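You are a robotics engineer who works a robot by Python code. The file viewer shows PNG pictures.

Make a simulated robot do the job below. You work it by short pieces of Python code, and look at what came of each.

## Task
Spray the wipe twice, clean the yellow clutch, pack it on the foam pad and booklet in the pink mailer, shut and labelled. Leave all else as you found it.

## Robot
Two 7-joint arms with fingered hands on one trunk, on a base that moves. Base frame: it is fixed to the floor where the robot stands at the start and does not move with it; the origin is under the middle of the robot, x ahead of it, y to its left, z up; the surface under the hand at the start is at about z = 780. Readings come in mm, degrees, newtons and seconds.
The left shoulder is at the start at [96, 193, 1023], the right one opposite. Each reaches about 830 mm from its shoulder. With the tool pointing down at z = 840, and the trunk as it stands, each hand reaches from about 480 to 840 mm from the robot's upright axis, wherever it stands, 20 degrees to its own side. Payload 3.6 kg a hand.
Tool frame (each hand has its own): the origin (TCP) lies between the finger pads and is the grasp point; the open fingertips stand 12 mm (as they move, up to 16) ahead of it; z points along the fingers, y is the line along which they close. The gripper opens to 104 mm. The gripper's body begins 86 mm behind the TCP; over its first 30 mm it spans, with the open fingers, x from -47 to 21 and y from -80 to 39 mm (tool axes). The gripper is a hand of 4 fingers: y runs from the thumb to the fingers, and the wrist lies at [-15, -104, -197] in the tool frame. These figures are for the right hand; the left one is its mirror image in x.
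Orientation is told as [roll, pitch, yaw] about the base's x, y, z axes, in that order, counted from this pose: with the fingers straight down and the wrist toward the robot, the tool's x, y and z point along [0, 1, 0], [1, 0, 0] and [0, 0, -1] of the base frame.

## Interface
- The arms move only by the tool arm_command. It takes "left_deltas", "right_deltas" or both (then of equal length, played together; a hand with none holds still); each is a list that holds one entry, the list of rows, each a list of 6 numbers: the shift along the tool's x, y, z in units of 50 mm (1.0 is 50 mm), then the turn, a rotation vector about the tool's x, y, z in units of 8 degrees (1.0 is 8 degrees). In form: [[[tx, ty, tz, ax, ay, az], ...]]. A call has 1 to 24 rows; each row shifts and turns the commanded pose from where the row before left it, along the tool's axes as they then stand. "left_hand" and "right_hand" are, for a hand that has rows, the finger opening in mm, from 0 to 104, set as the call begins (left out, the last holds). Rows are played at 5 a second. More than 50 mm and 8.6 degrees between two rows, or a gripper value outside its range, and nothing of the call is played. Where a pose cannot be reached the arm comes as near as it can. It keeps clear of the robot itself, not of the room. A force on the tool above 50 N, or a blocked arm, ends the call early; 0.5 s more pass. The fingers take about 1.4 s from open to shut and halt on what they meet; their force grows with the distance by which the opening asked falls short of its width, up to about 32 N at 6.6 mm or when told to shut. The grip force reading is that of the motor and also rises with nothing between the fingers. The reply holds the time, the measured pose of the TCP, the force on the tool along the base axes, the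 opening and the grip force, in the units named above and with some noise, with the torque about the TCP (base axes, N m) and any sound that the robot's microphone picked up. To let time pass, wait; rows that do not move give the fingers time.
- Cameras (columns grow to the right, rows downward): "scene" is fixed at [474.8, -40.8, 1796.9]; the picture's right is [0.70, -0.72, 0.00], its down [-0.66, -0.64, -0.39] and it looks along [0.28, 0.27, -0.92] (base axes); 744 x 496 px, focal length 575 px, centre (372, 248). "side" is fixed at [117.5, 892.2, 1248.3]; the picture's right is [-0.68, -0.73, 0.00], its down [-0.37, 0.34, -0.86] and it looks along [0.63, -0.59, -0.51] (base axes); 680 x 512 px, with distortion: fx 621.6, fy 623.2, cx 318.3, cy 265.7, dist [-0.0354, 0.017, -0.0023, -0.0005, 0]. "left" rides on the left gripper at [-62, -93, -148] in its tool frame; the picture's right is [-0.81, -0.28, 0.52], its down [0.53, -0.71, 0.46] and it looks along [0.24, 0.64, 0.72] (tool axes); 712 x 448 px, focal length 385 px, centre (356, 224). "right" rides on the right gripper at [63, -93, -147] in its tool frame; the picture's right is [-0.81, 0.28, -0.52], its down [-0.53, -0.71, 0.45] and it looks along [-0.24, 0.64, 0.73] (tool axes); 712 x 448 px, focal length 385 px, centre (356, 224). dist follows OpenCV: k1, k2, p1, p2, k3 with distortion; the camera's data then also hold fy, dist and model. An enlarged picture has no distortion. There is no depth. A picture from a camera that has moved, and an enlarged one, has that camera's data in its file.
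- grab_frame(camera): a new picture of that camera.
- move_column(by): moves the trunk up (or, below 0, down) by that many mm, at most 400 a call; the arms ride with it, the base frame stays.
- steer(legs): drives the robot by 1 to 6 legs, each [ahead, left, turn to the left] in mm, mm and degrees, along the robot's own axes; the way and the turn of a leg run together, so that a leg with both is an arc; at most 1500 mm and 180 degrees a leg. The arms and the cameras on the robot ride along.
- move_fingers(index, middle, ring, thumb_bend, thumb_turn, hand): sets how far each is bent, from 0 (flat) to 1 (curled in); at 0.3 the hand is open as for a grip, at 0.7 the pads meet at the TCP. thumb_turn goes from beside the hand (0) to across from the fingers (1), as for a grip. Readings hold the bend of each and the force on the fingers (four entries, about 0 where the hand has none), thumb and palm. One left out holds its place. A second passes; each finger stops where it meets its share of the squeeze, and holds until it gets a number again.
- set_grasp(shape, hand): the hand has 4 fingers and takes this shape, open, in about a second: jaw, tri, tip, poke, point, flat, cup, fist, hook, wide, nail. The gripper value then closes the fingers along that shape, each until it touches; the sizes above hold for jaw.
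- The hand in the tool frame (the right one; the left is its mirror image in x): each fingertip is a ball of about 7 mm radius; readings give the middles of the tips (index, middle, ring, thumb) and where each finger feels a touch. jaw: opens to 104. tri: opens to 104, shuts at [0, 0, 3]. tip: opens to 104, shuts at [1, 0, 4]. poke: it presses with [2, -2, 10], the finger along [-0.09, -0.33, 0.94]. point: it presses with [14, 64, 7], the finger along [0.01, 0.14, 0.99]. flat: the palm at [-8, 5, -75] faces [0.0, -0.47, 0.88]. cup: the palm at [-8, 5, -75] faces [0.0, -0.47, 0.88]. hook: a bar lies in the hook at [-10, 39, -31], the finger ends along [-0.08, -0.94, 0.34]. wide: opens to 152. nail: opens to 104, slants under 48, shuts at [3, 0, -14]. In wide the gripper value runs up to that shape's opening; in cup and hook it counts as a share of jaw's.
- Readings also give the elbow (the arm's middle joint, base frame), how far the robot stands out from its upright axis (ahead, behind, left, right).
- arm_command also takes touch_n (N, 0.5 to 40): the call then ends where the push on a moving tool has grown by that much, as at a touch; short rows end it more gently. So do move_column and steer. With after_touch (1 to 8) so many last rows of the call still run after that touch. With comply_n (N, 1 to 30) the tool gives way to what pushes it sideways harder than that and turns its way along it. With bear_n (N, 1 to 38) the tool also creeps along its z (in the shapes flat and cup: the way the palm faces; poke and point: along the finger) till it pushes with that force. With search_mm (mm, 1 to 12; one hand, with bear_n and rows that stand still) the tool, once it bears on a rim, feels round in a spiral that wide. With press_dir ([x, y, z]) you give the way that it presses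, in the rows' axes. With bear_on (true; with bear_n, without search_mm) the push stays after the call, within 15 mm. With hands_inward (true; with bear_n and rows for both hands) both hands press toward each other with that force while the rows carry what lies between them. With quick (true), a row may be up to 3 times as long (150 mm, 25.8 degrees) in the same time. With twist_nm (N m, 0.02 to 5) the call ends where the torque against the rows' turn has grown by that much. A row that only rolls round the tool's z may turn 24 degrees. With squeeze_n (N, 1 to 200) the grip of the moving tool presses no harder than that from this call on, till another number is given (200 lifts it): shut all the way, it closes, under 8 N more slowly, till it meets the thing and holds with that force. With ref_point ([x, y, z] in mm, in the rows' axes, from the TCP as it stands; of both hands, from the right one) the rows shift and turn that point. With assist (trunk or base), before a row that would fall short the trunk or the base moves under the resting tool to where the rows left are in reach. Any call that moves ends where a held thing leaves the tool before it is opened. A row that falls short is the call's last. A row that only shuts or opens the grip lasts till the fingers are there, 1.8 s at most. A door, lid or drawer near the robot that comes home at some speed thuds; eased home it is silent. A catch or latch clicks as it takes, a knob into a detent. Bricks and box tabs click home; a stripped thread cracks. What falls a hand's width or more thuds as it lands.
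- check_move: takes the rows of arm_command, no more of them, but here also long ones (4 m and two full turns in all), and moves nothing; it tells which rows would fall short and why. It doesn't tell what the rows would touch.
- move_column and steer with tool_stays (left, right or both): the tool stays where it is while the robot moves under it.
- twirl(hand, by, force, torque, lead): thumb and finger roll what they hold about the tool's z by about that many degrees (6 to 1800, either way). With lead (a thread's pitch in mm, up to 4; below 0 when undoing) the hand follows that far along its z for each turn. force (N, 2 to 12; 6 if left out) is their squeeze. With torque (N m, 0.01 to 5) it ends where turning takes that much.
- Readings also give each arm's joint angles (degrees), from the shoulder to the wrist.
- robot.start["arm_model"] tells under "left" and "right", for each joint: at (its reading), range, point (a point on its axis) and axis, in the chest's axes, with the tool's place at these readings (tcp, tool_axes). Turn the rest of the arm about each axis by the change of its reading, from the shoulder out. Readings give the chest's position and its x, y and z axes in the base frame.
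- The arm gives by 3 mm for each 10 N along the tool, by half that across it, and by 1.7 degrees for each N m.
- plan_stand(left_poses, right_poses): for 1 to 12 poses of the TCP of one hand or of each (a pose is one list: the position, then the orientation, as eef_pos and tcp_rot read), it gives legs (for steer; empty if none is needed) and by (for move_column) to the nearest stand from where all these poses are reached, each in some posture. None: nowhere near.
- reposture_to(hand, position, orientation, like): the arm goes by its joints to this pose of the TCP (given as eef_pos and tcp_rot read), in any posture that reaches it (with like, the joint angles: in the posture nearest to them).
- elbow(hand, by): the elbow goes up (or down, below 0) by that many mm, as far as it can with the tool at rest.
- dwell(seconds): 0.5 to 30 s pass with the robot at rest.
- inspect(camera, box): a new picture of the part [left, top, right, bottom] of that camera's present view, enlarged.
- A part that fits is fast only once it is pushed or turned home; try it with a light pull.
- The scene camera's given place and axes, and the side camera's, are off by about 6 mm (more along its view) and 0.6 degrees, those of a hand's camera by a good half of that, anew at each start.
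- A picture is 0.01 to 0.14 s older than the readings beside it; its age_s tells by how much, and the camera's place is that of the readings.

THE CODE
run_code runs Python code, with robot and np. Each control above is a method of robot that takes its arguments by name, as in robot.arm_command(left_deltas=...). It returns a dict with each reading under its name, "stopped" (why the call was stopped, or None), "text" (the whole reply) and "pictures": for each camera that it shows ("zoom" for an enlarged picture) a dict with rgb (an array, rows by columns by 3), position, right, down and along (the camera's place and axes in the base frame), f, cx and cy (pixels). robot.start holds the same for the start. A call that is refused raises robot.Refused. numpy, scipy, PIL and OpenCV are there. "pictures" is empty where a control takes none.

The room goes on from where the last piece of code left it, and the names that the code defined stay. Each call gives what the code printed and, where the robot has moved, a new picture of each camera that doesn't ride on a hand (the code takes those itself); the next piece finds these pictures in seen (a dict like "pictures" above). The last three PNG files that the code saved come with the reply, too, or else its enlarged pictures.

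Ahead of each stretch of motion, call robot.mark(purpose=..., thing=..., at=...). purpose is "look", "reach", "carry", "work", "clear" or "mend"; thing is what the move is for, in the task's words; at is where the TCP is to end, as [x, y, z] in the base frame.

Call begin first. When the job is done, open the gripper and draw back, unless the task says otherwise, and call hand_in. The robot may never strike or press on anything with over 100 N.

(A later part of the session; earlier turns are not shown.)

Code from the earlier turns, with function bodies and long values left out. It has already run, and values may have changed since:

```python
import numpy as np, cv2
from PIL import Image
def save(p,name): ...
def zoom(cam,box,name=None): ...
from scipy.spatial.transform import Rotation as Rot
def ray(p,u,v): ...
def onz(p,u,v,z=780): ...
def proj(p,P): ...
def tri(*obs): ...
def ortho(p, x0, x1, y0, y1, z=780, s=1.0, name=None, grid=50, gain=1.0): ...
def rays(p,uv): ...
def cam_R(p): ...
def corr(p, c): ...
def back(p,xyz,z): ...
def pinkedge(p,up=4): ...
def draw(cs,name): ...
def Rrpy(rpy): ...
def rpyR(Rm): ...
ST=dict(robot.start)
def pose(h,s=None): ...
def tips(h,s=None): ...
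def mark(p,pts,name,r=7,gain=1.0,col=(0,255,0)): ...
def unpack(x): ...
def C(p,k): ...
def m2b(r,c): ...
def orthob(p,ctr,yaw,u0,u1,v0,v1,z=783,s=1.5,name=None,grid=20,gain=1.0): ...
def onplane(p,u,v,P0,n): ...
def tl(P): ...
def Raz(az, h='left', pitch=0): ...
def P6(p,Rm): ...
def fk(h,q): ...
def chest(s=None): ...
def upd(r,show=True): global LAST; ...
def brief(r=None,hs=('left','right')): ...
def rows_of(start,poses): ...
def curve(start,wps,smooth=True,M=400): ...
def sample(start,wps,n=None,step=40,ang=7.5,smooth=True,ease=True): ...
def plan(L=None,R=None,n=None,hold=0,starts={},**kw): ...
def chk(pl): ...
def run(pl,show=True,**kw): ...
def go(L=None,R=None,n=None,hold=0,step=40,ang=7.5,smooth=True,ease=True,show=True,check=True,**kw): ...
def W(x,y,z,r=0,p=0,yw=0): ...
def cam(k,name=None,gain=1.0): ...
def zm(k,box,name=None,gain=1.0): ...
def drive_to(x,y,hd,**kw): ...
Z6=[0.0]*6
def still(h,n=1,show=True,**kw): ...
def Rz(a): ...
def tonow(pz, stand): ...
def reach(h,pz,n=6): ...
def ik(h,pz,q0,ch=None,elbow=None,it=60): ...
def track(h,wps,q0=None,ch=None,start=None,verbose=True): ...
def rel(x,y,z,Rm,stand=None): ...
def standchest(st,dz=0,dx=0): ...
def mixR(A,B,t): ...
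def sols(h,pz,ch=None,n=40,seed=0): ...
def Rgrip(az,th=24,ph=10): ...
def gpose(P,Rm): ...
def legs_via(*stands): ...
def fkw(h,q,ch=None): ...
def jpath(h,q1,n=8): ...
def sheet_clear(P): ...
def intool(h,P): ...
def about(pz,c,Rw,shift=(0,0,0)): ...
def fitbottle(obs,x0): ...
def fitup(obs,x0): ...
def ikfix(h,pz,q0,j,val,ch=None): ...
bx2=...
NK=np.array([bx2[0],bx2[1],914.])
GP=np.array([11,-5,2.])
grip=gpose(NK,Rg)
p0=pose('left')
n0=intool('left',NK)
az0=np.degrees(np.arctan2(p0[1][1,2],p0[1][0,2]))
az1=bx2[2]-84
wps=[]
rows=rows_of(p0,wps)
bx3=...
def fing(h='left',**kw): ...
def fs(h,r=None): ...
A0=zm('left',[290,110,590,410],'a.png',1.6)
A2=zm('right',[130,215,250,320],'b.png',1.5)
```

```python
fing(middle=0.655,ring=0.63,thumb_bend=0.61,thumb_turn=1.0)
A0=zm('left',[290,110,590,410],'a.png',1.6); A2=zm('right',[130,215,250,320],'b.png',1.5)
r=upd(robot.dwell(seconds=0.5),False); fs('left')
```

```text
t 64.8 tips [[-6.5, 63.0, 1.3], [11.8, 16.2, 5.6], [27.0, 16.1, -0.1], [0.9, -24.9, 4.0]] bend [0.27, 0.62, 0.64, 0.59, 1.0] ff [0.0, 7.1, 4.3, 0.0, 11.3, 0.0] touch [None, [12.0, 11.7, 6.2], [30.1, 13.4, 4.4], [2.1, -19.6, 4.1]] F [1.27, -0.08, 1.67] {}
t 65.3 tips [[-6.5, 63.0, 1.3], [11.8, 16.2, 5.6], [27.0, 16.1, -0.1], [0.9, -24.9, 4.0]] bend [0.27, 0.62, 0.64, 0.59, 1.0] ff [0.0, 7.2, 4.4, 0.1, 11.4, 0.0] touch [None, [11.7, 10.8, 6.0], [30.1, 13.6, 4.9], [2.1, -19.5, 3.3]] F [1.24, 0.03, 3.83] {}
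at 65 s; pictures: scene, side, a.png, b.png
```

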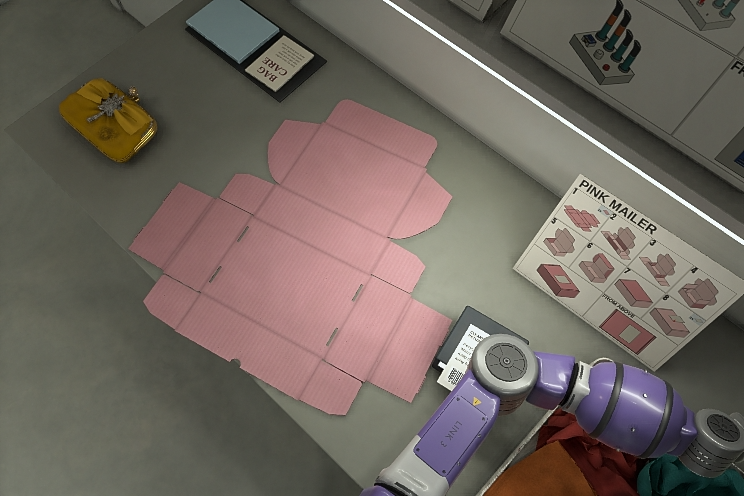

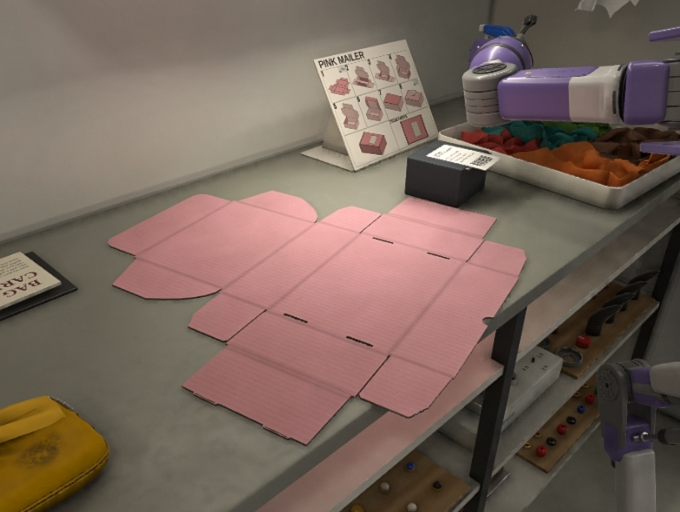

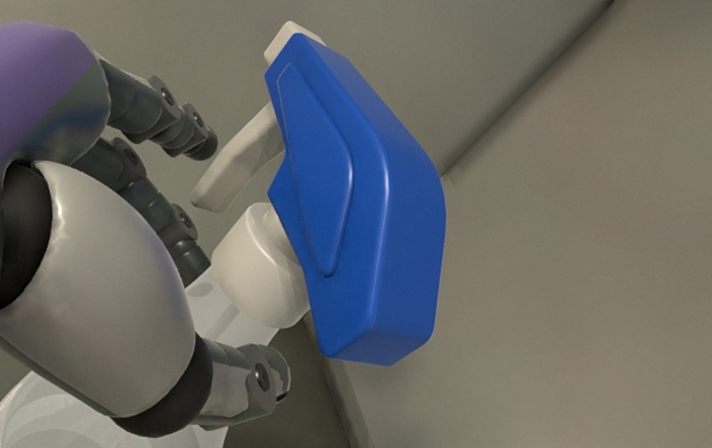

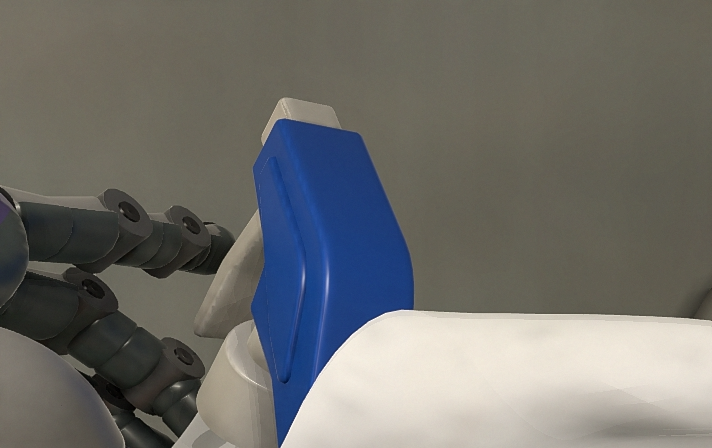

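```python
fing(middle=0.675,thumb_bend=0.625)
HOLD0=pose('left'); BOT0=(np.array([975,-486,780.]),7.0)
robot.mark(purpose='carry',thing='spray bottle',at=[float(v) for v in HOLD0[0]+[0,0,110]])
go(L=[(HOLD0[0]+[0,0,25],HOLD0[1]),(HOLD0[0]+[-5,10,105],HOLD0[1])],n=7,hold=1); fs('left')
A0=zm('left',[290,110,590,410],'a.png',1.6); A2=cam('right','b.png',1.5); A3=zm('side',[440,0,580,110],'c.png',1.5)
```

```text
t 66.6 tips [[-6.5, 63.0, 1.3], [10.8, 20.6, 7.0], [28.5, 21.0, 1.3], [-0.6, -18.0, 3.7]] bend [0.27, 0.57, 0.59, 0.63, 1.0] ff [0.0, 10.3, 5.1, 0.0, 15.1, 0.0] touch [None, [10.7, 17.2, 6.6], [29.5, 17.2, 2.6], [0.0, -14.2, 3.7]] F [0.01, 0.26, 3.12] {}
t 68.5 stopped None base [221.2, -193.4, -33.6] chest [287.6, -238.4, 1039.2]
  left [973.1, -475.5, 1030.6] [-69.0, -4.5, 10.6] F [1.0, -0.3, -3.8] w 64.4 g 13.5 ff [0.1, 10.0, 3.2, 0.1, 13.5, 0.1] q [123.3, 45.8, -75.4, 84.7, 34.2, -41.2, 126.3] el [716.0, -50.3, 1023.8]
  right [735.9, -470.8, 1142.6] [5.1, -35.0, -28.7] F [0.0, -0.3, 0.2] w 0.0 g 31.7 ff [0.1, 0.1, 0.0, 0.0, 0.0, 0.1] q [151.3, 19.5, -76.6, 104.2, -131.9, 86.6, -101.3] el [378.9, -623.8, 1161.2]
  extra {'left_touch': [None, [10.6, 19.8, 7.9], [29.2, 16.1, 3.0], [1.3, -10.9, 4.8]], "left joints allow a turn about the tool's z of": [110.0, -90.0], 'stops so far': 1}
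t 68.5 tips [[-6.5, 63.0, 1.3], [12.0, 22.5, 8.1], [28.4, 19.4, 0.6], [0.6, -15.7, 2.8]] bend [0.27, 0.55, 0.6, 0.64, 1.0] ff [0.1, 10.0, 3.2, 0.1, 13.5, 0.1] touch [None, [10.6, 19.8, 7.9], [29.2, 16.1, 3.0], [1.3, -10.9, 4.8]] F None {}
at 69 s; pictures: scene, side, a.png, b.png, c.png
```

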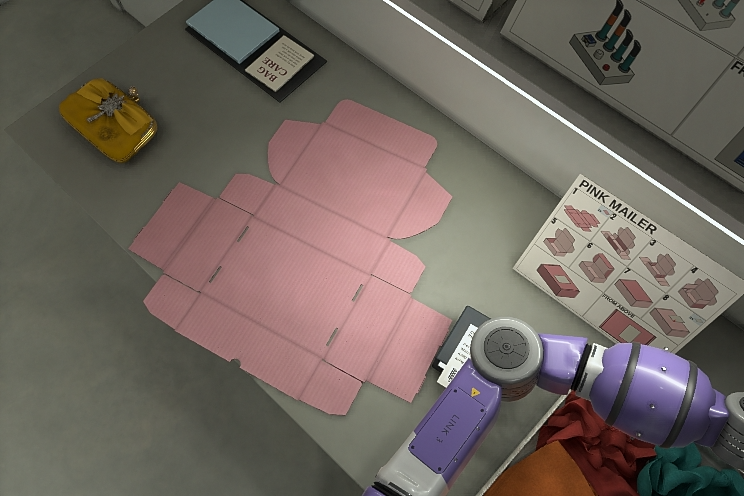

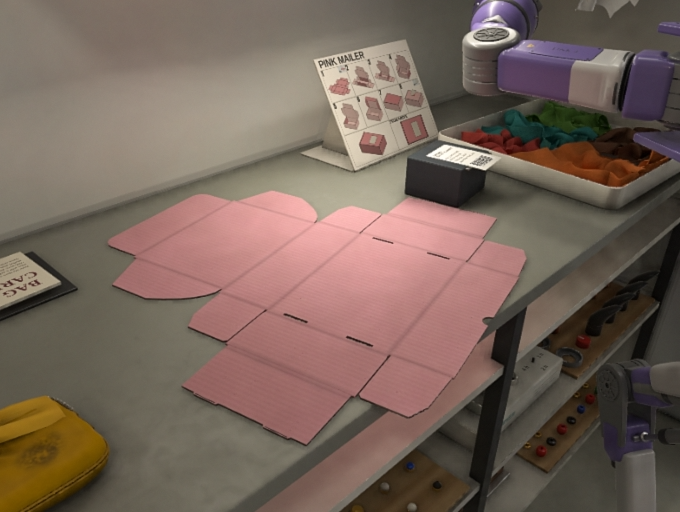

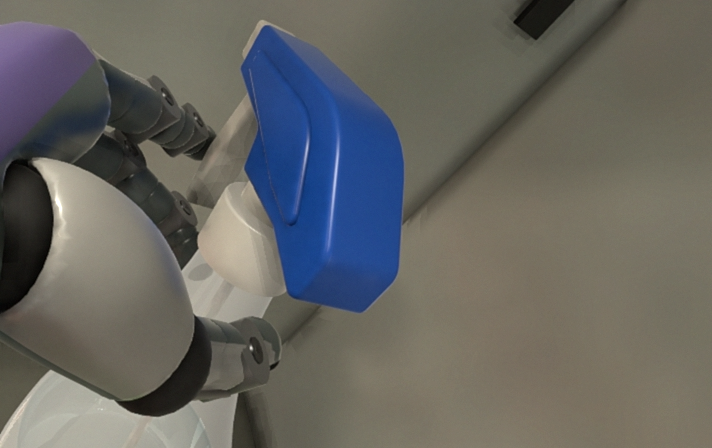

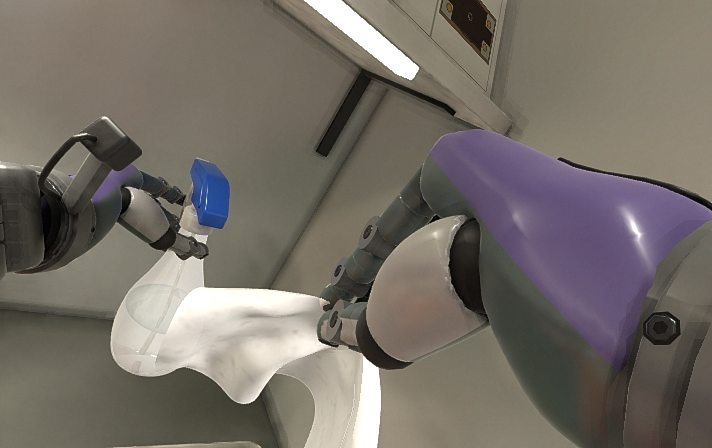

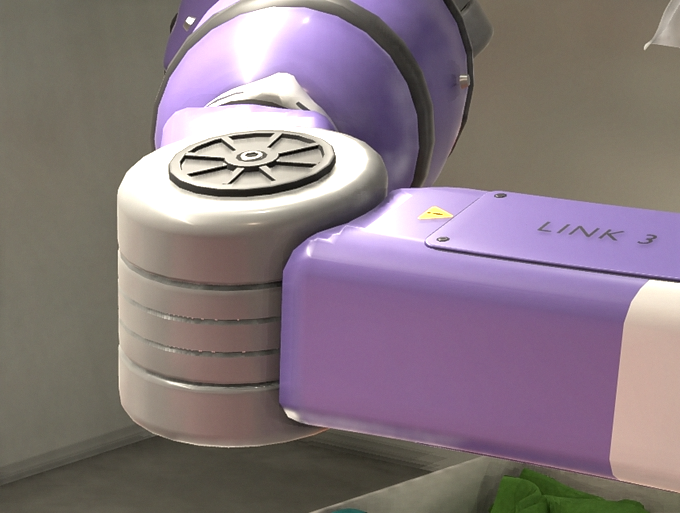

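```python
A2=zm('right',[150,140,270,260],'a.png',1.4)
RW=zm('right',[130,260,420,448],'b.png',1.1)
D1=zm('side',[560,0,660,50],'c.png',1.6)
```

```text
at 69 s; pictures: a.png, b.png, c.png
```

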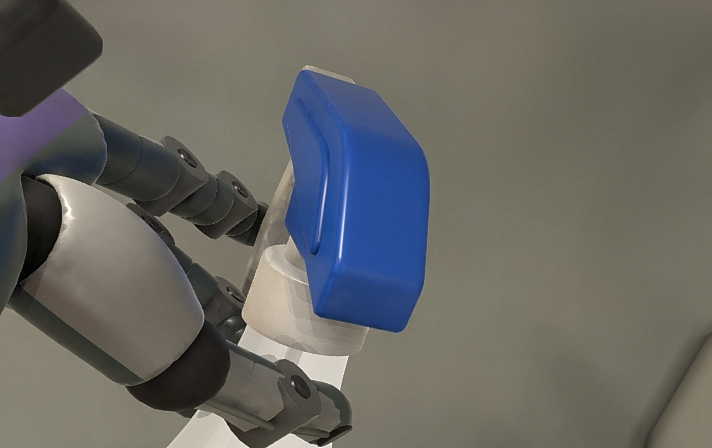

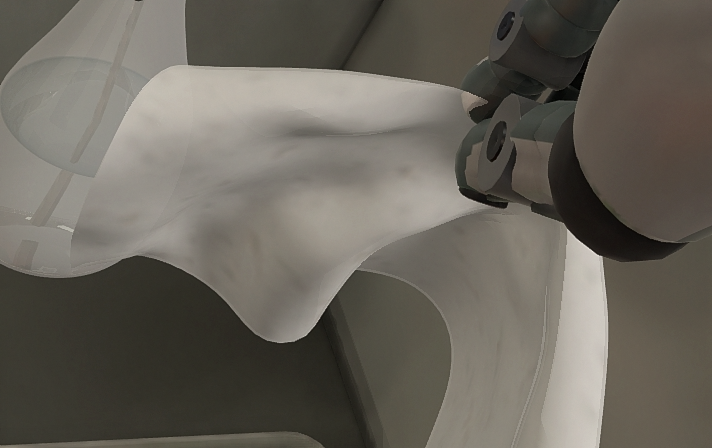

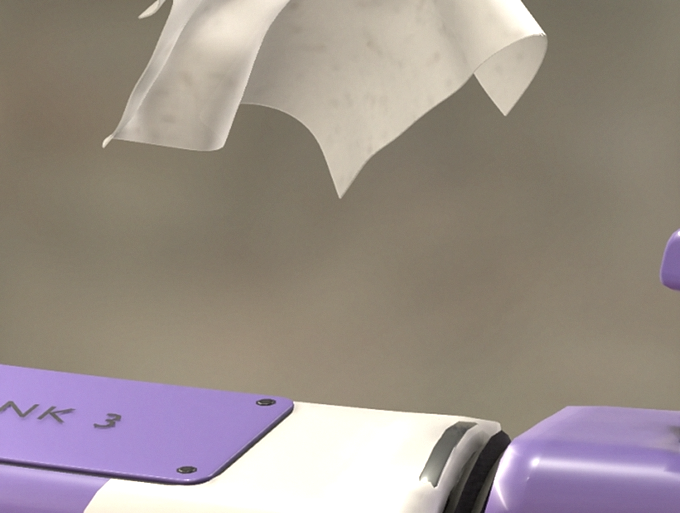

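```python
bp,bR=fitbottle([(A0,'RLL',(289,295)),(A0,'RLR',(363,311)),(A0,'FTL',(267,27)),(A0,'FLL',(241,68)),(A0,'NECK',(236,264)),(A0,'TRIG',(203,200)),(A2,'FTL',(303,70)),(A2,'FTR',(376,91)),(A2,'FLL',(282,120)),(A2,'RLL',(317,314)),(A2,'RLR',(402,331)),(A2,'NECK',(300,331))],[970,-470,885,7,0,0])
pL_,RL_=pose('left'); BT=(RL_.T@(bp-pL_),RL_.T@bR)
for nm,P in[('neck',[0,0,134]),('trig',[46,0,147.4]),('trigface',[49.5,0,154]),('nozzle',[60,0,208])]: print(nm,BT[0]+BT[1]@np.array(P,float))
print(BT[1].round(2)*100)
cRB=cam('right')
print('left lobe corner',tri((RW,72,262),(D1,105,146)),'  ',tri((RW,280,342),(D1,222,150)))
pR_,RR_=pose('right')
for uv in[(105,146),(222,150),(340,197),(505,115),(546,37),(140,15)]:
    print(uv,[(onplane(D1,*uv,pR_+RR_[:,0]*xx,RR_[:,0])-pR_).round() for xx in(45,-45)])
```

```text
base [ 953.9 -483.5  886.1] az,tilts [ 0.8  7.6 -4.4] axis [13.2  7.6 98.8] res [ 1.9 -0.7  0.1 -0.7  0.5 -3.3  0.4 -1.8  1.9 -0.2 -1.1  0.1  0.5  0.8 -1.   0.8  0.6  2.  -0.4  0.4 -2.3  0.3 -0.2  2.3]
neck [12.  -2.1  1.9]
trig [ 6.1 45.1  7.7]
trigface [ 0.6 49.9  5.9]
nozzle [-46.1  71.9 -13. ]
[[ 13.  43. -89.]
 [ 96.  16.  22.]
 [ 24. -89. -40.]]
left lobe corner (array([ 767.2, -416.7, 1062.8]), [2.9, 2.9])    (array([ 751.3, -461.8, 1058.7]), [2.7, 2.7])
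(105, 146) [array([ 36.,  40., -84.]), array([ 100.,  -90., -102.])]
(222, 150) [array([-12.,  62., -78.]), array([ 47., -65., -96.])]
(340, 197) [array([-61.,  86., -83.]), array([  -7.,  -39., -101.])]
(505, 115) [array([-110.,  108.,  -54.]), array([-61., -15., -70.])]
(546, 37) [array([-117.,  109.,  -34.]), array([-68., -13., -47.])]
(140, 15) [array([ 34.,  37., -46.]), array([ 98., -92., -61.])]
at 69 s; pictures: none, as the robot has not moved
```

```python
TGT=pR_+np.array([3,3,-50.]); NZ=np.array([60,0,208.])
def spraypose(az,dist):
    Q=Rz(az-0.8); d=Q@bR[:,0]; noz=TGT-d*dist; Rm=Q@RL_
    return (noz-Rm@(BT[0]+BT[1]@NZ),Rm)
sp=spraypose(-70,105); via=(np.array([850,-345,1040.]),Rz(-32)@RL_)
print(sp[0]); chk(plan(L=[via,sp],step=30,ang=6)); track('left',[via]); track('left',[via,sp])
LIFT=pose('left')
robot.mark(purpose='carry',thing='spray bottle',at=[float(v) for v in sp[0]])
go(L=[via,sp],step=28,ang=5.5,hold=2); fs('left')
A0=cam('left','a.png',1.5); A2=cam('right','b.png',1.3)
```

```text
[ 674.4 -308.5 1053.3]
14 rows: every row is in reach
left fingertips at the last pose, as now bent (base frame): [[703.0, -365.0, 1064.0], [685.0, -331.0, 1040.0], [695.0, -323.0, 1027.0], [665.0, -296.0, 1050.0]]
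left q [126.2  76.6 -78.4 103.7 115.6 -26.8  50.1] err 0.0 0.0 elbow [ 655.9  104.3 1032.4] wrist [ 818.  -129.  1088.3]
left q [119.4  80.4 -68.  111.7 154.2 -52.6  13.9] err 0.0 0.0 elbow [ 642.2  121.  1028.2] wrist [ 784.8 -120.1 1101.6]
t 72.1 stopped None base [221.3, -193.4, -33.6] chest [285.7, -238.9, 1036.9]
  left [674.6, -308.2, 1052.1] [-68.9, -4.7, -60.0] F [1.0, 1.0, -3.1] w 64.7 g 13.0 ff [0.3, 9.8, 3.5, 0.0, 13.3, 0.0] q [119.6, 80.2, -67.8, 111.4, 154.1, -52.7, 13.9] el [642.7, 120.2, 1025.0]
  right [735.8, -470.8, 1143.0] [5.1, -35.0, -28.7] F [0.1, -0.4, -0.1] w 0.0 g 31.7 ff [0.0, 0.0, 0.0, 0.0, 0.0, 0.0] q [151.6, 19.4, -76.3, 104.0, -131.6, 86.7, -101.6] el [377.9, -622.6, 1159.8]
  extra {'left_mean force': [-0.36, 0.55, -3.63], 'left_touch': [None, [11.2, 18.5, 8.0], [28.4, 16.3, 4.0], [1.4, -11.0, 4.0]], 'right_mean force': [0.3, 0.03, -0.21], "left joints allow a turn about the tool's z of": [120.0, -140.0], 'stops so far': 1}
t 72.1 tips [[-6.5, 63.0, 1.3], [11.0, 23.2, 8.3], [29.0, 18.6, 0.0], [0.6, -15.7, 2.8]] bend [0.27, 0.55, 0.61, 0.64, 1.0] ff [0.3, 9.8, 3.5, 0.0, 13.3, 0.0] touch [None, [11.2, 18.5, 8.0], [28.4, 16.3, 4.0], [1.4, -11.0, 4.0]] F [-0.36, 0.55, -3.63] {}
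at 72 s; pictures: scene, side, a.png, b.png
```

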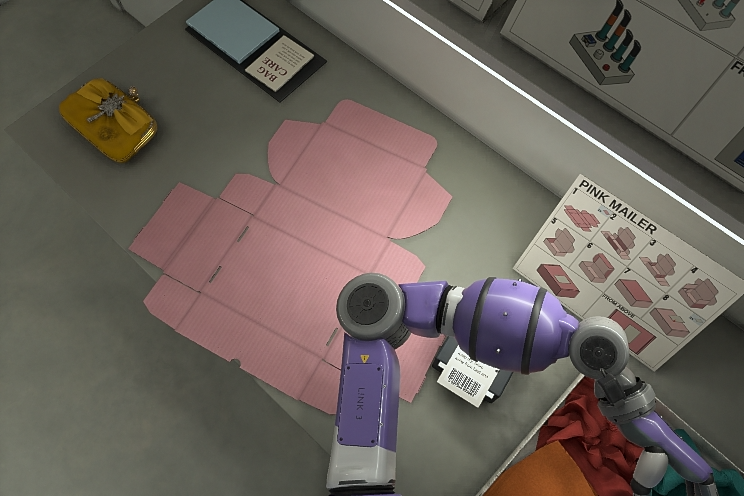

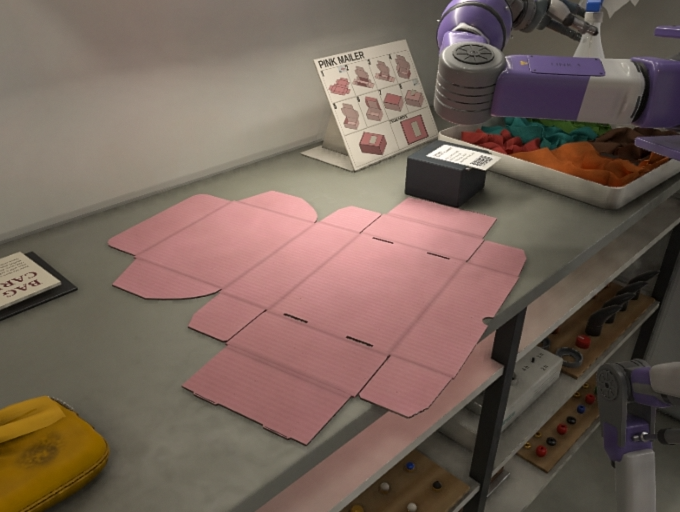

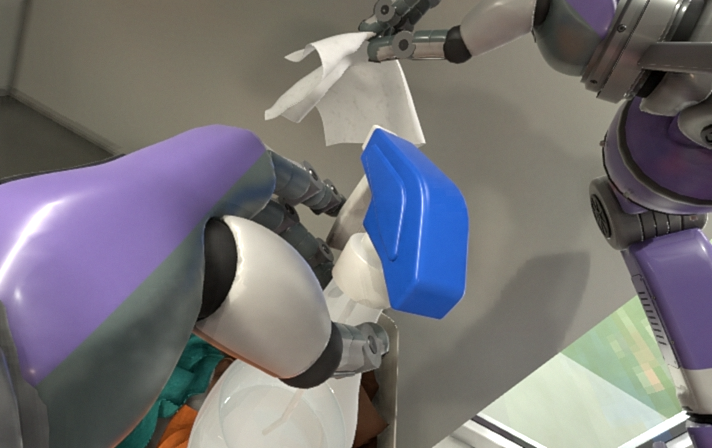

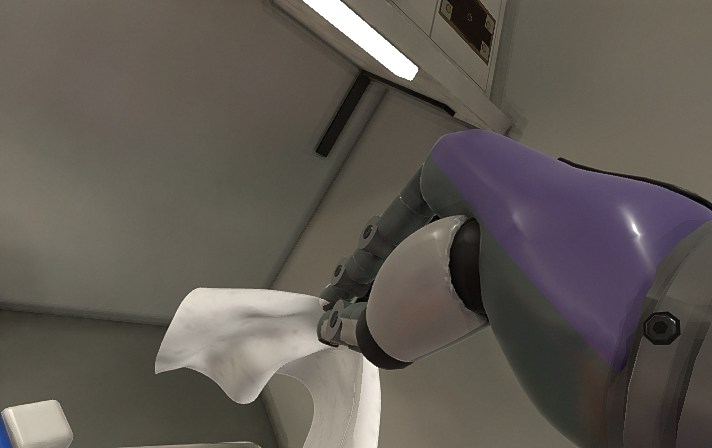

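```python
A0z=zm('left',[290,110,590,410],'c.png',1.6)
def drawaxis(bp,bR,p,name):
    noz=bp+bR@NZ; pts=[noz+bR[:,0]*s for s in range(0,161,20)]
    ring=[noz+bR@np.array([100,27*np.cos(a),27*np.sin(a)]) for a in np.linspace(0,2*np.pi,24)]
    im=mark(p,pts,None,r=1.2,gain=1.3); q=dict(p); q['rgb']=im; mark(q,ring,name,r=0.5,col=(255,0,0))
pL2,RL2=pose('left'); drawaxis(pL2+RL2@BT[0],RL2@BT[1],A0,'a.png'); drawaxis(pL2+RL2@BT[0],RL2@BT[1],A2,'b.png')
```

```text
at 72 s; pictures: c.png, a.png, b.png
```

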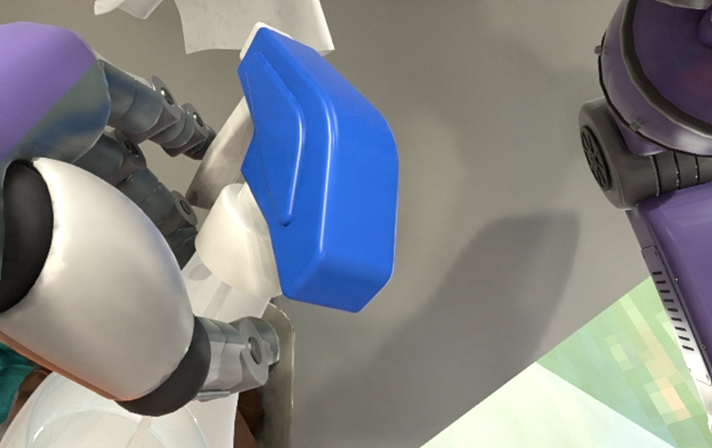

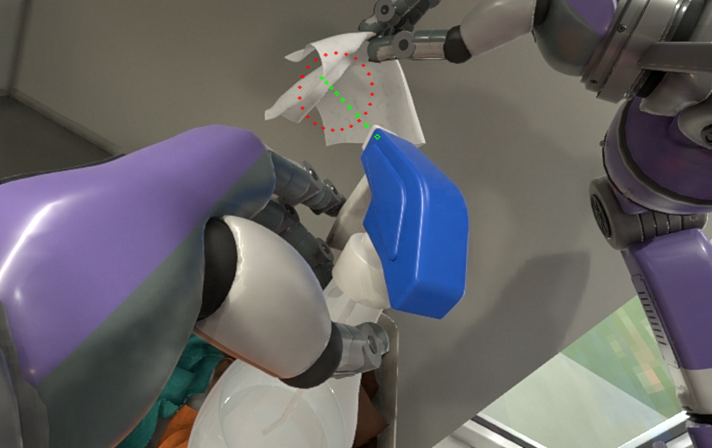

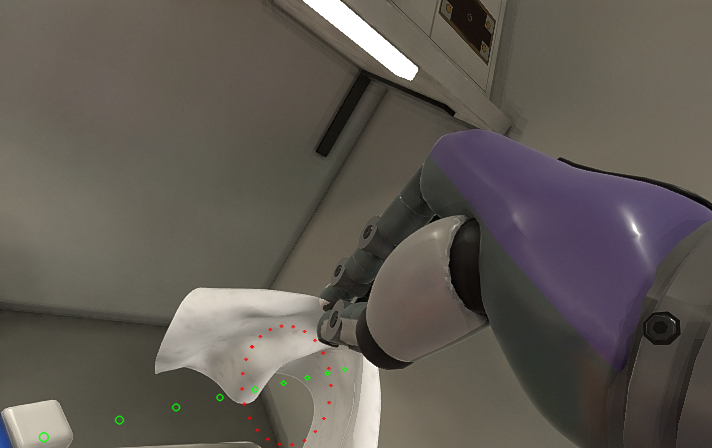

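```python
bp,bR=pL2+RL2@BT[0],RL2@BT[1]; noz=bp+bR@NZ
def angs(P):
    d=bR.T@(P-noz); return np.degrees(np.arctan2(d[1],d[0])).round(), np.degrees(np.arctan2(d[2],d[0])).round(), d[0].round()
for a,c in[((326,145),(340,197)),((425,143),(505,115)),((405,75),(546,37)),((265,119),(105,146)),((300,122),(222,150)),((284,58),(140,15)),((316,106),(245,103))]:
    P=tri((A0,*a),(D1,*c)); print(P[0]-pR_,P[1],'left,up,dist',angs(P[0]))
print('tcp',angs(pR_))
```

```text
[-11.2 -28.2 -99.6] [0.3, 0.3] left,up,dist (np.float64(-9.0), np.float64(-19.0), np.float64(136.0))
[-72.1   8.1 -55. ] [11.8, 11.8] left,up,dist (np.float64(-42.0), np.float64(-10.0), np.float64(76.0))
[-39.4 -83.5 -37.4] [17.6, 17.6] left,up,dist (np.float64(-23.0), np.float64(6.0), np.float64(170.0))
[ 30.5  50.1 -81.7] [0.4, 0.4] left,up,dist (np.float64(30.0), np.float64(-23.0), np.float64(75.0))
[ 14.6   4.2 -85.2] [0.6, 0.6] left,up,dist (np.float64(7.0), np.float64(-16.0), np.float64(113.0))
[ 43.1  19.2 -48.2] [0.2, 0.2] left,up,dist (np.float64(22.0), np.float64(3.0), np.float64(103.0))
[ 10.9   2.1 -70. ] [2.1, 2.1] left,up,dist (np.float64(4.0), np.float64(-9.0), np.float64(111.0))
tcp (np.float64(-5.0), np.float64(26.0), np.float64(101.0))
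at 72 s; pictures: none, as the robot has not moved
```

```python
robot.mark(purpose='work',thing='spray bottle',at=[float(v) for v in pose('left')[0]])
W0=zm('left',[250,10,450,170])
r=fing(index=0.6); 
A0=cam('left','a.png',1.3); A0z=zm('left',[290,110,590,410],'b.png',1.6); A2=cam('right','c.png',1.1)
print({k:v for k,v in r.items() if k not in robot.start})
```

```text
t 73.1 tips [[-8.1, 38.9, 6.8], [10.5, 9.5, 5.1], [27.3, 15.0, 0.6], [1.6, -31.2, 2.9]] bend [0.43, 0.67, 0.64, 0.55, 1.0] ff [9.0, 7.5, 0.1, 0.0, 10.8, 0.0] touch [[-6.9, 35.2, 1.5], [7.5, 24.8, 2.1], None, [2.3, -25.5, 2.2]] F [-0.08, 0.09, -3.52] {}
{'left_mean force': [-0.08, 0.09, -3.52], 'left_touch': [[-6.9, 35.2, 1.5], [7.5, 24.8, 2.1], None, [2.3, -25.5, 2.2]], 'right_mean force': [0.14, -0.03, 0.0], 'stops so far': 1}
at 73 s; pictures: scene, side, a.png, b.png, c.png
```

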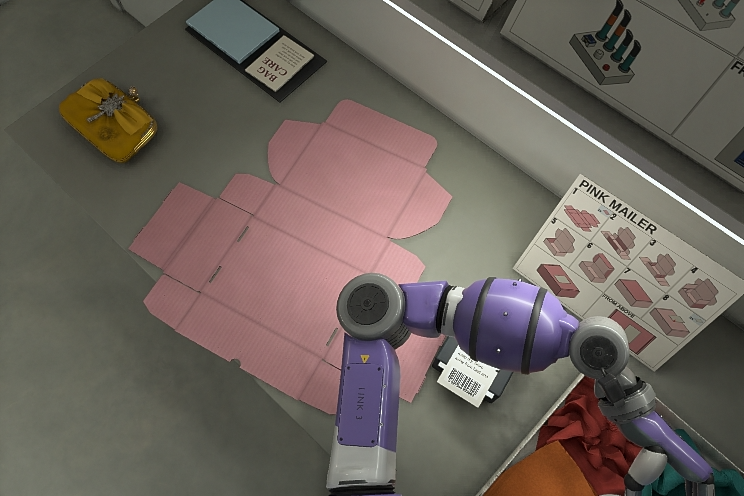

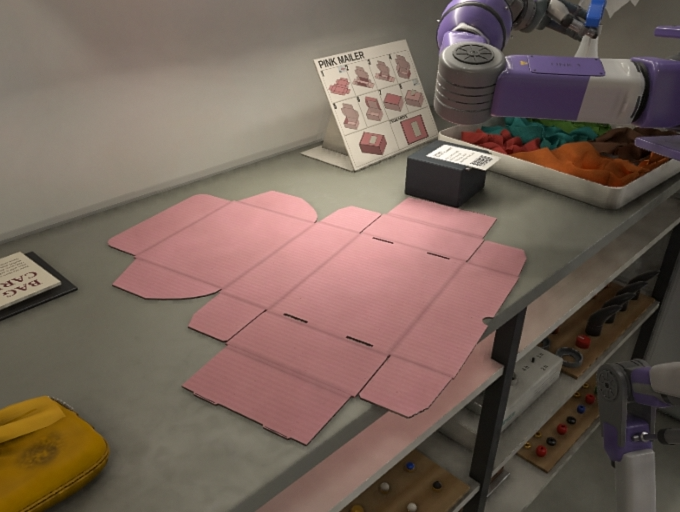

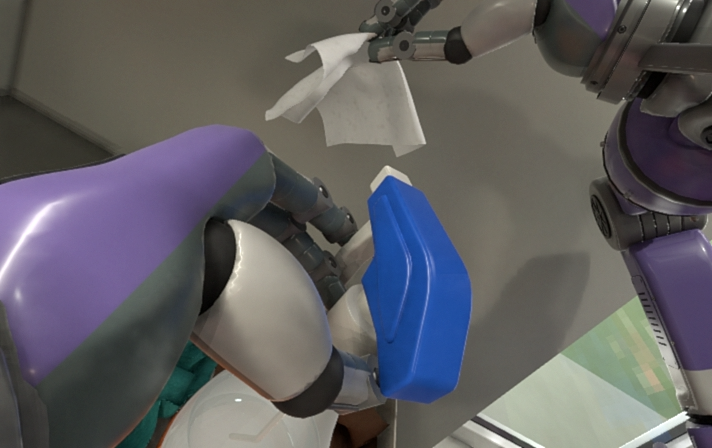

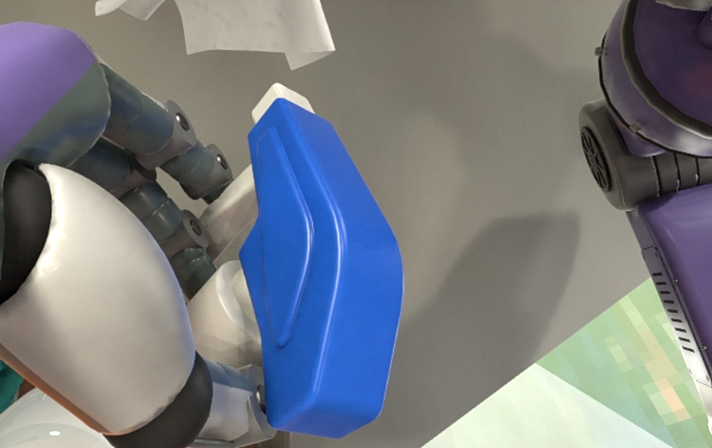

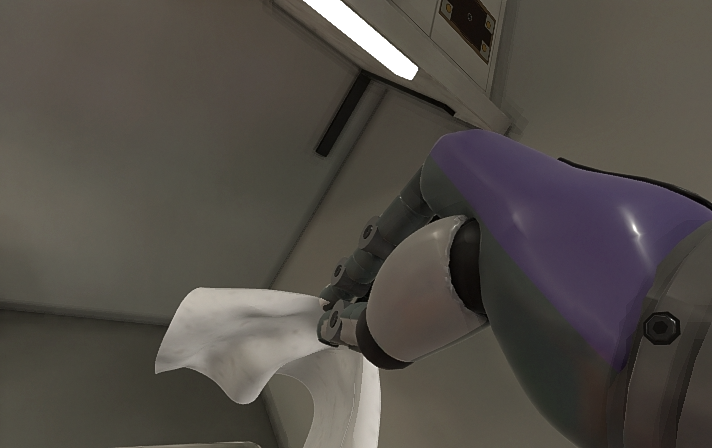

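```python
W1=zm('left',[250,10,450,170]); Image.fromarray(np.vstack([np.asarray(W0['rgb']),np.asarray(W1['rgb'])]).astype(np.uint8)).save('a.png')
A0z=zm('left',[290,160,530,430],'b.png',1.5); D2=zm('side',[520,0,660,70],'c.png',1.7)
```

```text
at 73 s; pictures: a.png, b.png, c.png
```

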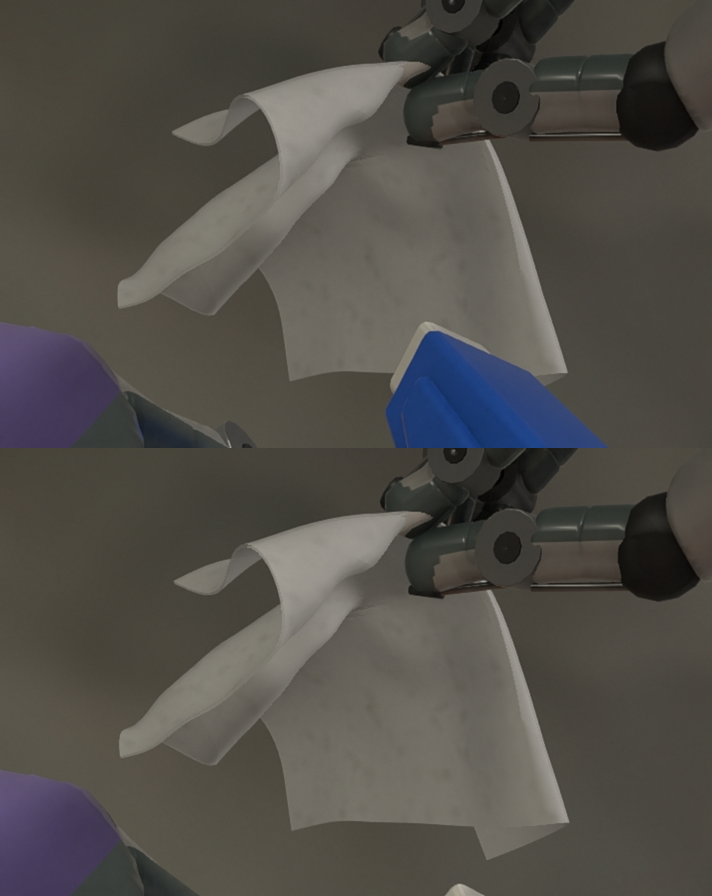

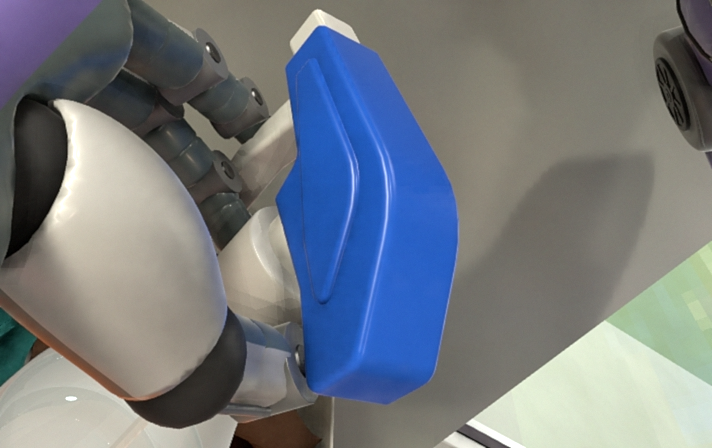

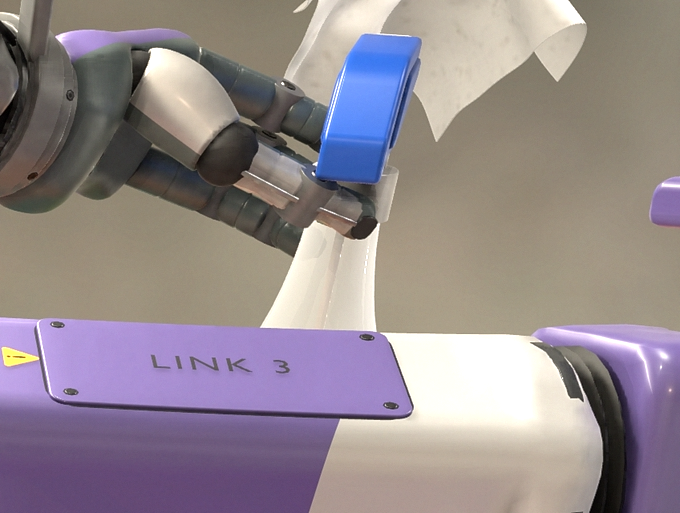

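```python
bp,bR=fitbottle([(A0z,'RLL',(311,390)),(A0z,'RLR',(387,403)),(A0z,'FTL',(322,27)),(A0z,'FTR',(376,53)),(A0z,'FLL',(286,68)),(D2,'RLL',(318,176)),(D2,'RLR',(376,182)),(D2,'FTL',(362,36)),(D2,'FTR',(420,39)),(D2,'NECK',(351,219))],[690,-330,890,-70,0,0])
pL_,RL_=pose('left'); BT=(RL_.T@(bp-pL_),RL_.T@bR)
for nm,P in[('neck',[0,0,150]),('trig',[46,0,147.4]),('nozzle',[60,0,208])]: print(nm,BT[0]+BT[1]@np.array(P,float))
print(BT[1].round(2)*100); print('tips in bottle',(tips('left')-bp)@bR)
noz=bp+bR@NZ; print(angs(TGT),bR[:,0]*100)
```

```text
base [ 659.8 -304.9  884. ] az,tilts [-70.2   2.3  -1. ] axis [ 4.   1.7 99.9] res [ 0.5  0.6 -0.6 -0.1 -0.4 -0.3 -0.6 -0.7  0.3  0.5  0.8  0.6 -0.7 -1.   1.6  0.2 -0.6 -0.6 -0.5  0.4]
neck [ 14.5 -11.1  10.8]
trig [17.3 33.8 20.8]
nozzle [-37.9  52.8  -0.7]
[[  1.  41. -91.]
 [ 98.  17.   9.]
 [ 19. -90. -40.]]
tips in bottle [[ 48.1   3.  176.6]
 [ 19.1   7.1 157.7]
 [ 23.8  18.9 144.6]
 [-21.3  -1.6 163.1]]
(np.float64(5.0), np.float64(0.0), np.float64(121.0)) [ 33.8 -94.1   0.2]
at 73 s; pictures: none, as the robot has not moved
```

```python
x0,y0,h0=ST['robot x, y, heading']; brel=Rz(-h0)@(bp-[x0,y0,0]); hd=-25
st=np.array([568,-52,0])-Rz(hd)@brel; print(brel,st)
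robot.mark(purpose='carry',thing='spray bottle',at=[575,-55,950])
upd(robot.steer(legs=[drive_to(st[0],st[1],hd)])); fs('left')
A0z=zm('left',[290,160,530,430],'a.png',1.5); cam('left','b.png',1.3)
```

```text
[426.9 149.8 884. ] [ 117.8   -7.3 -884. ]
t 75.2 stopped None base [118.4, -10.3, -25.1] chest [191.3, -41.6, 1037.1]
  left [585.9, -54.5, 1052.2] [-69.0, -4.7, -51.6] F [0.3, 0.2, -2.5] w 54.9 g 13.3 ff [8.8, 7.0, 0.1, 0.0, 11.2, 0.1] q [119.5, 80.2, -67.8, 111.3, 154.1, -52.7, 13.9] el [487.1, 367.3, 1024.3]
  right [669.0, -205.3, 1143.4] [5.1, -35.0, -20.2] F [0.4, 0.6, -0.3] w 0.0 g 32.0 ff [0.0, 0.0, 0.1, 0.0, 0.0, 0.1] q [151.6, 19.5, -76.3, 104.0, -131.6, 86.7, -101.6] el [337.7, -408.7, 1158.3]
  extra {'left_touch': [[-6.7, 33.6, 1.3], [6.6, 13.8, 2.4], None, [1.6, -25.9, 3.0]], 'stops so far': 1}
t 75.2 tips [[-8.1, 37.7, 6.1], [9.1, 10.1, 4.3], [28.4, 16.7, -0.1], [1.1, -30.7, 3.8]] bend [0.44, 0.68, 0.63, 0.56, 1.0] ff [8.8, 7.0, 0.1, 0.0, 11.2, 0.1] touch [[-6.7, 33.6, 1.3], [6.6, 13.8, 2.4], None, [1.6, -25.9, 3.0]] F None {}
at 76 s; pictures: scene, side, a.png, b.png
```

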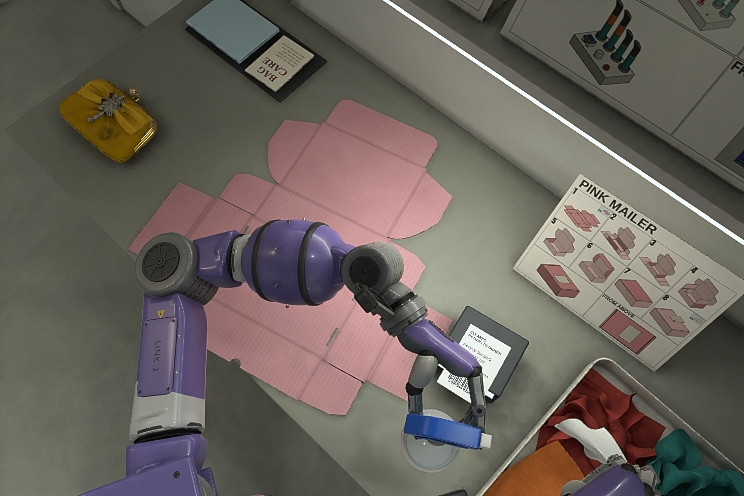

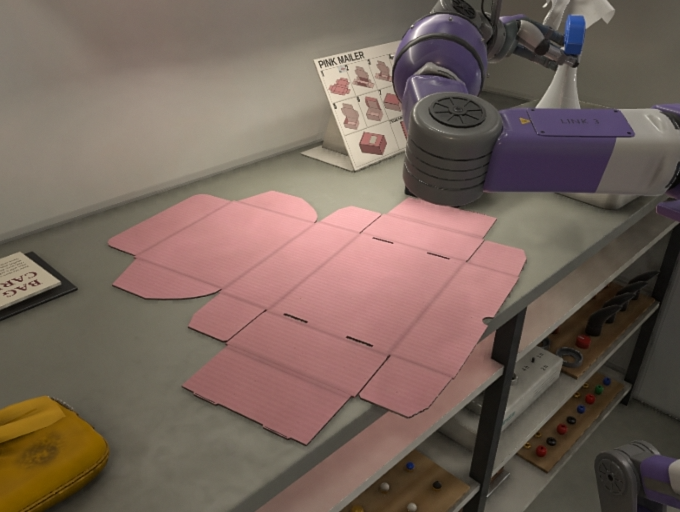

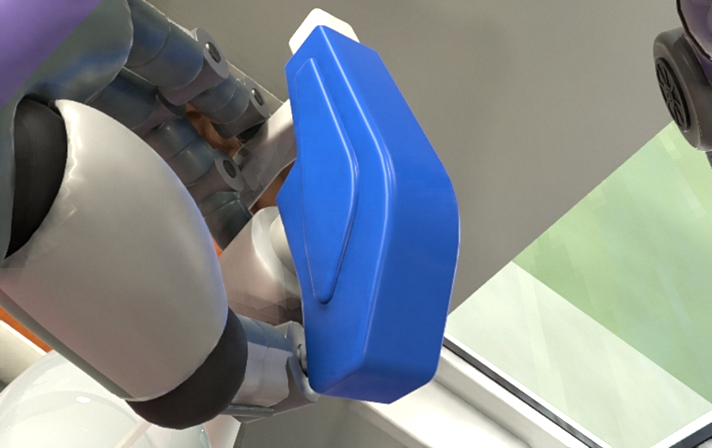

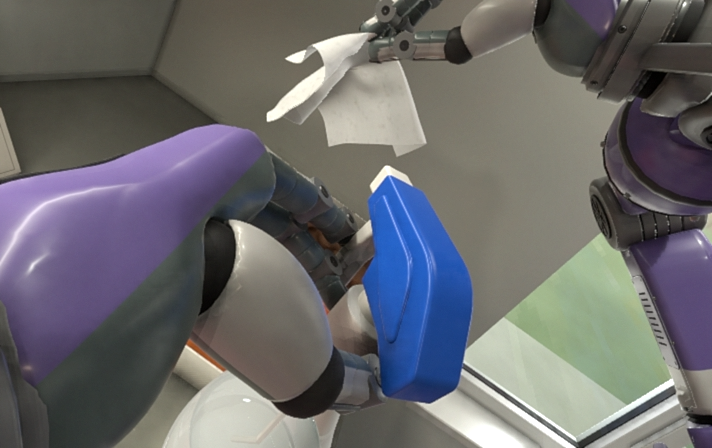

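```python
pL_,RL_=pose('left'); bp,bR=pL_+RL_@BT[0],RL_@BT[1]; print(bp,bR[:,2]*100)
def upright(bR):
    ax=np.cross(bR[:,2],[0,0,1]); return Rot.from_rotvec(ax/np.linalg.norm(ax)*np.arcsin(np.linalg.norm(ax))).as_matrix()
w1=about((pL_,RL_),bp,upright(bR),[0,0,790-bp[2]]); w2=about((pL_,RL_),bp,upright(bR),[0,0,775-bp[2]])
pR_,RR_=pose('right'); d=(upright(bR)@bR)[:,0]; noz=np.array([bp[0],bp[1],780])+upright(bR)@bR@NZ; tr=noz+d*108+np.array([0,0,46.])+np.array([-d[1],d[0],0])*0; print(noz,tr,pR_)
robot.mark(purpose='carry',thing='spray bottle',at=[float(v) for v in w2[0]])
go(L=[w1],R=[(tr,RR_)],step=30)
go(L=[w2],n=4,touch_n=2.5); fs('left')
SS=zm('scene',[380,340,640,496],'a.png',1.3); DD=zm('side',[480,0,660,170],'b.png',1.4)
```

```text
[570.2 -53.5 884.1] [ 3.9  2.4 99.9]
[ 598.5 -106.4  988. ] [ 649.5 -201.6 1034. ] [ 669.  -205.3 1143.4]
t 77.2 stopped None base [118.1, -9.9, -25.1] chest [191.2, -41.4, 1037.1]
  left [579.5, -58.9, 957.0] [-66.4, -4.9, -51.7] F [0.3, 0.1, -3.0] w 55.1 g 13.6 ff [8.7, 6.8, 0.1, 0.1, 11.5, 0.1] q [107.1, 82.0, -70.9, 115.3, 154.6, -45.7, -1.6] el [477.9, 371.8, 1013.5]
  right [650.3, -202.1, 1035.1] [5.3, -35.0, -20.1] F [0.8, -0.9, -0.3] w 0.0 g 32.2 ff [0.0, 0.0, 0.1, 0.0, 0.1, 0.0] q [142.5, 22.8, -84.0, 119.6, -143.6, 89.7, -88.9] el [343.7, -429.8, 1107.6]
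  extra {'left_touch': [[-7.8, 34.1, 0.8], [7.1, 15.1, 2.4], None, [1.0, -26.1, 3.3]], "left joints allow a turn about the tool's z of": [10.0, -170.0], "right joints allow a turn about the tool's z of": [280.0, -60.0], 'stops so far': 1}
t 78.7 stopped stopped in row 4 (left hand): the force on the tool changed by as much as was asked; the commanded pose now lies on the row's line, as far along as the tool got base [118.1, -9.9, -25.1] chest [191.2, -41.3, 1037.1]
  left [578.6, -57.6, 948.1] [-66.2, -4.9, -51.7] F [0.6, -0.4, -2.4] w 54.9 g 13.6 ff [9.0, 6.8, 0.1, 0.1, 11.4, 0.0] q [105.7, 82.1, -71.0, 115.1, 155.0, -45.4, -3.4] el [477.7, 372.0, 1005.6]
  right [650.3, -201.9, 1035.3] [5.1, -35.0, -20.1] F [0.4, -0.6, -0.2] w 0.0 g 31.9 ff [0.1, 0.0, 0.1, 0.0, 0.0, 0.0] q [142.5, 22.8, -84.0, 119.5, -143.4, 89.7, -89.0] el [342.4, -430.2, 1108.3]
  extra {'left_touch': [[-6.6, 33.6, 1.5], [6.4, 14.1, 2.5], None, [0.1, -26.0, 3.4]], "left joints allow a turn about the tool's z of": [10.0, -170.0], 'stops so far': 1, 'stopped in row 4 (left hand)': "the force on the tool changed by as much as was asked; the commanded pose now lies on the row's line, as far along as the tool got"}
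t 78.7 tips [[-8.1, 37.7, 6.1], [9.1, 10.1, 4.3], [28.4, 16.7, -0.1], [1.1, -30.7, 3.8]] bend [0.44, 0.68, 0.63, 0.55, 1.0] ff [9.0, 6.8, 0.1, 0.1, 11.4, 0.0] touch [[-6.6, 33.6, 1.5], [6.4, 14.1, 2.5], None, [0.1, -26.0, 3.4]] F None {}
at 79 s; pictures: scene, side, a.png, b.png
```

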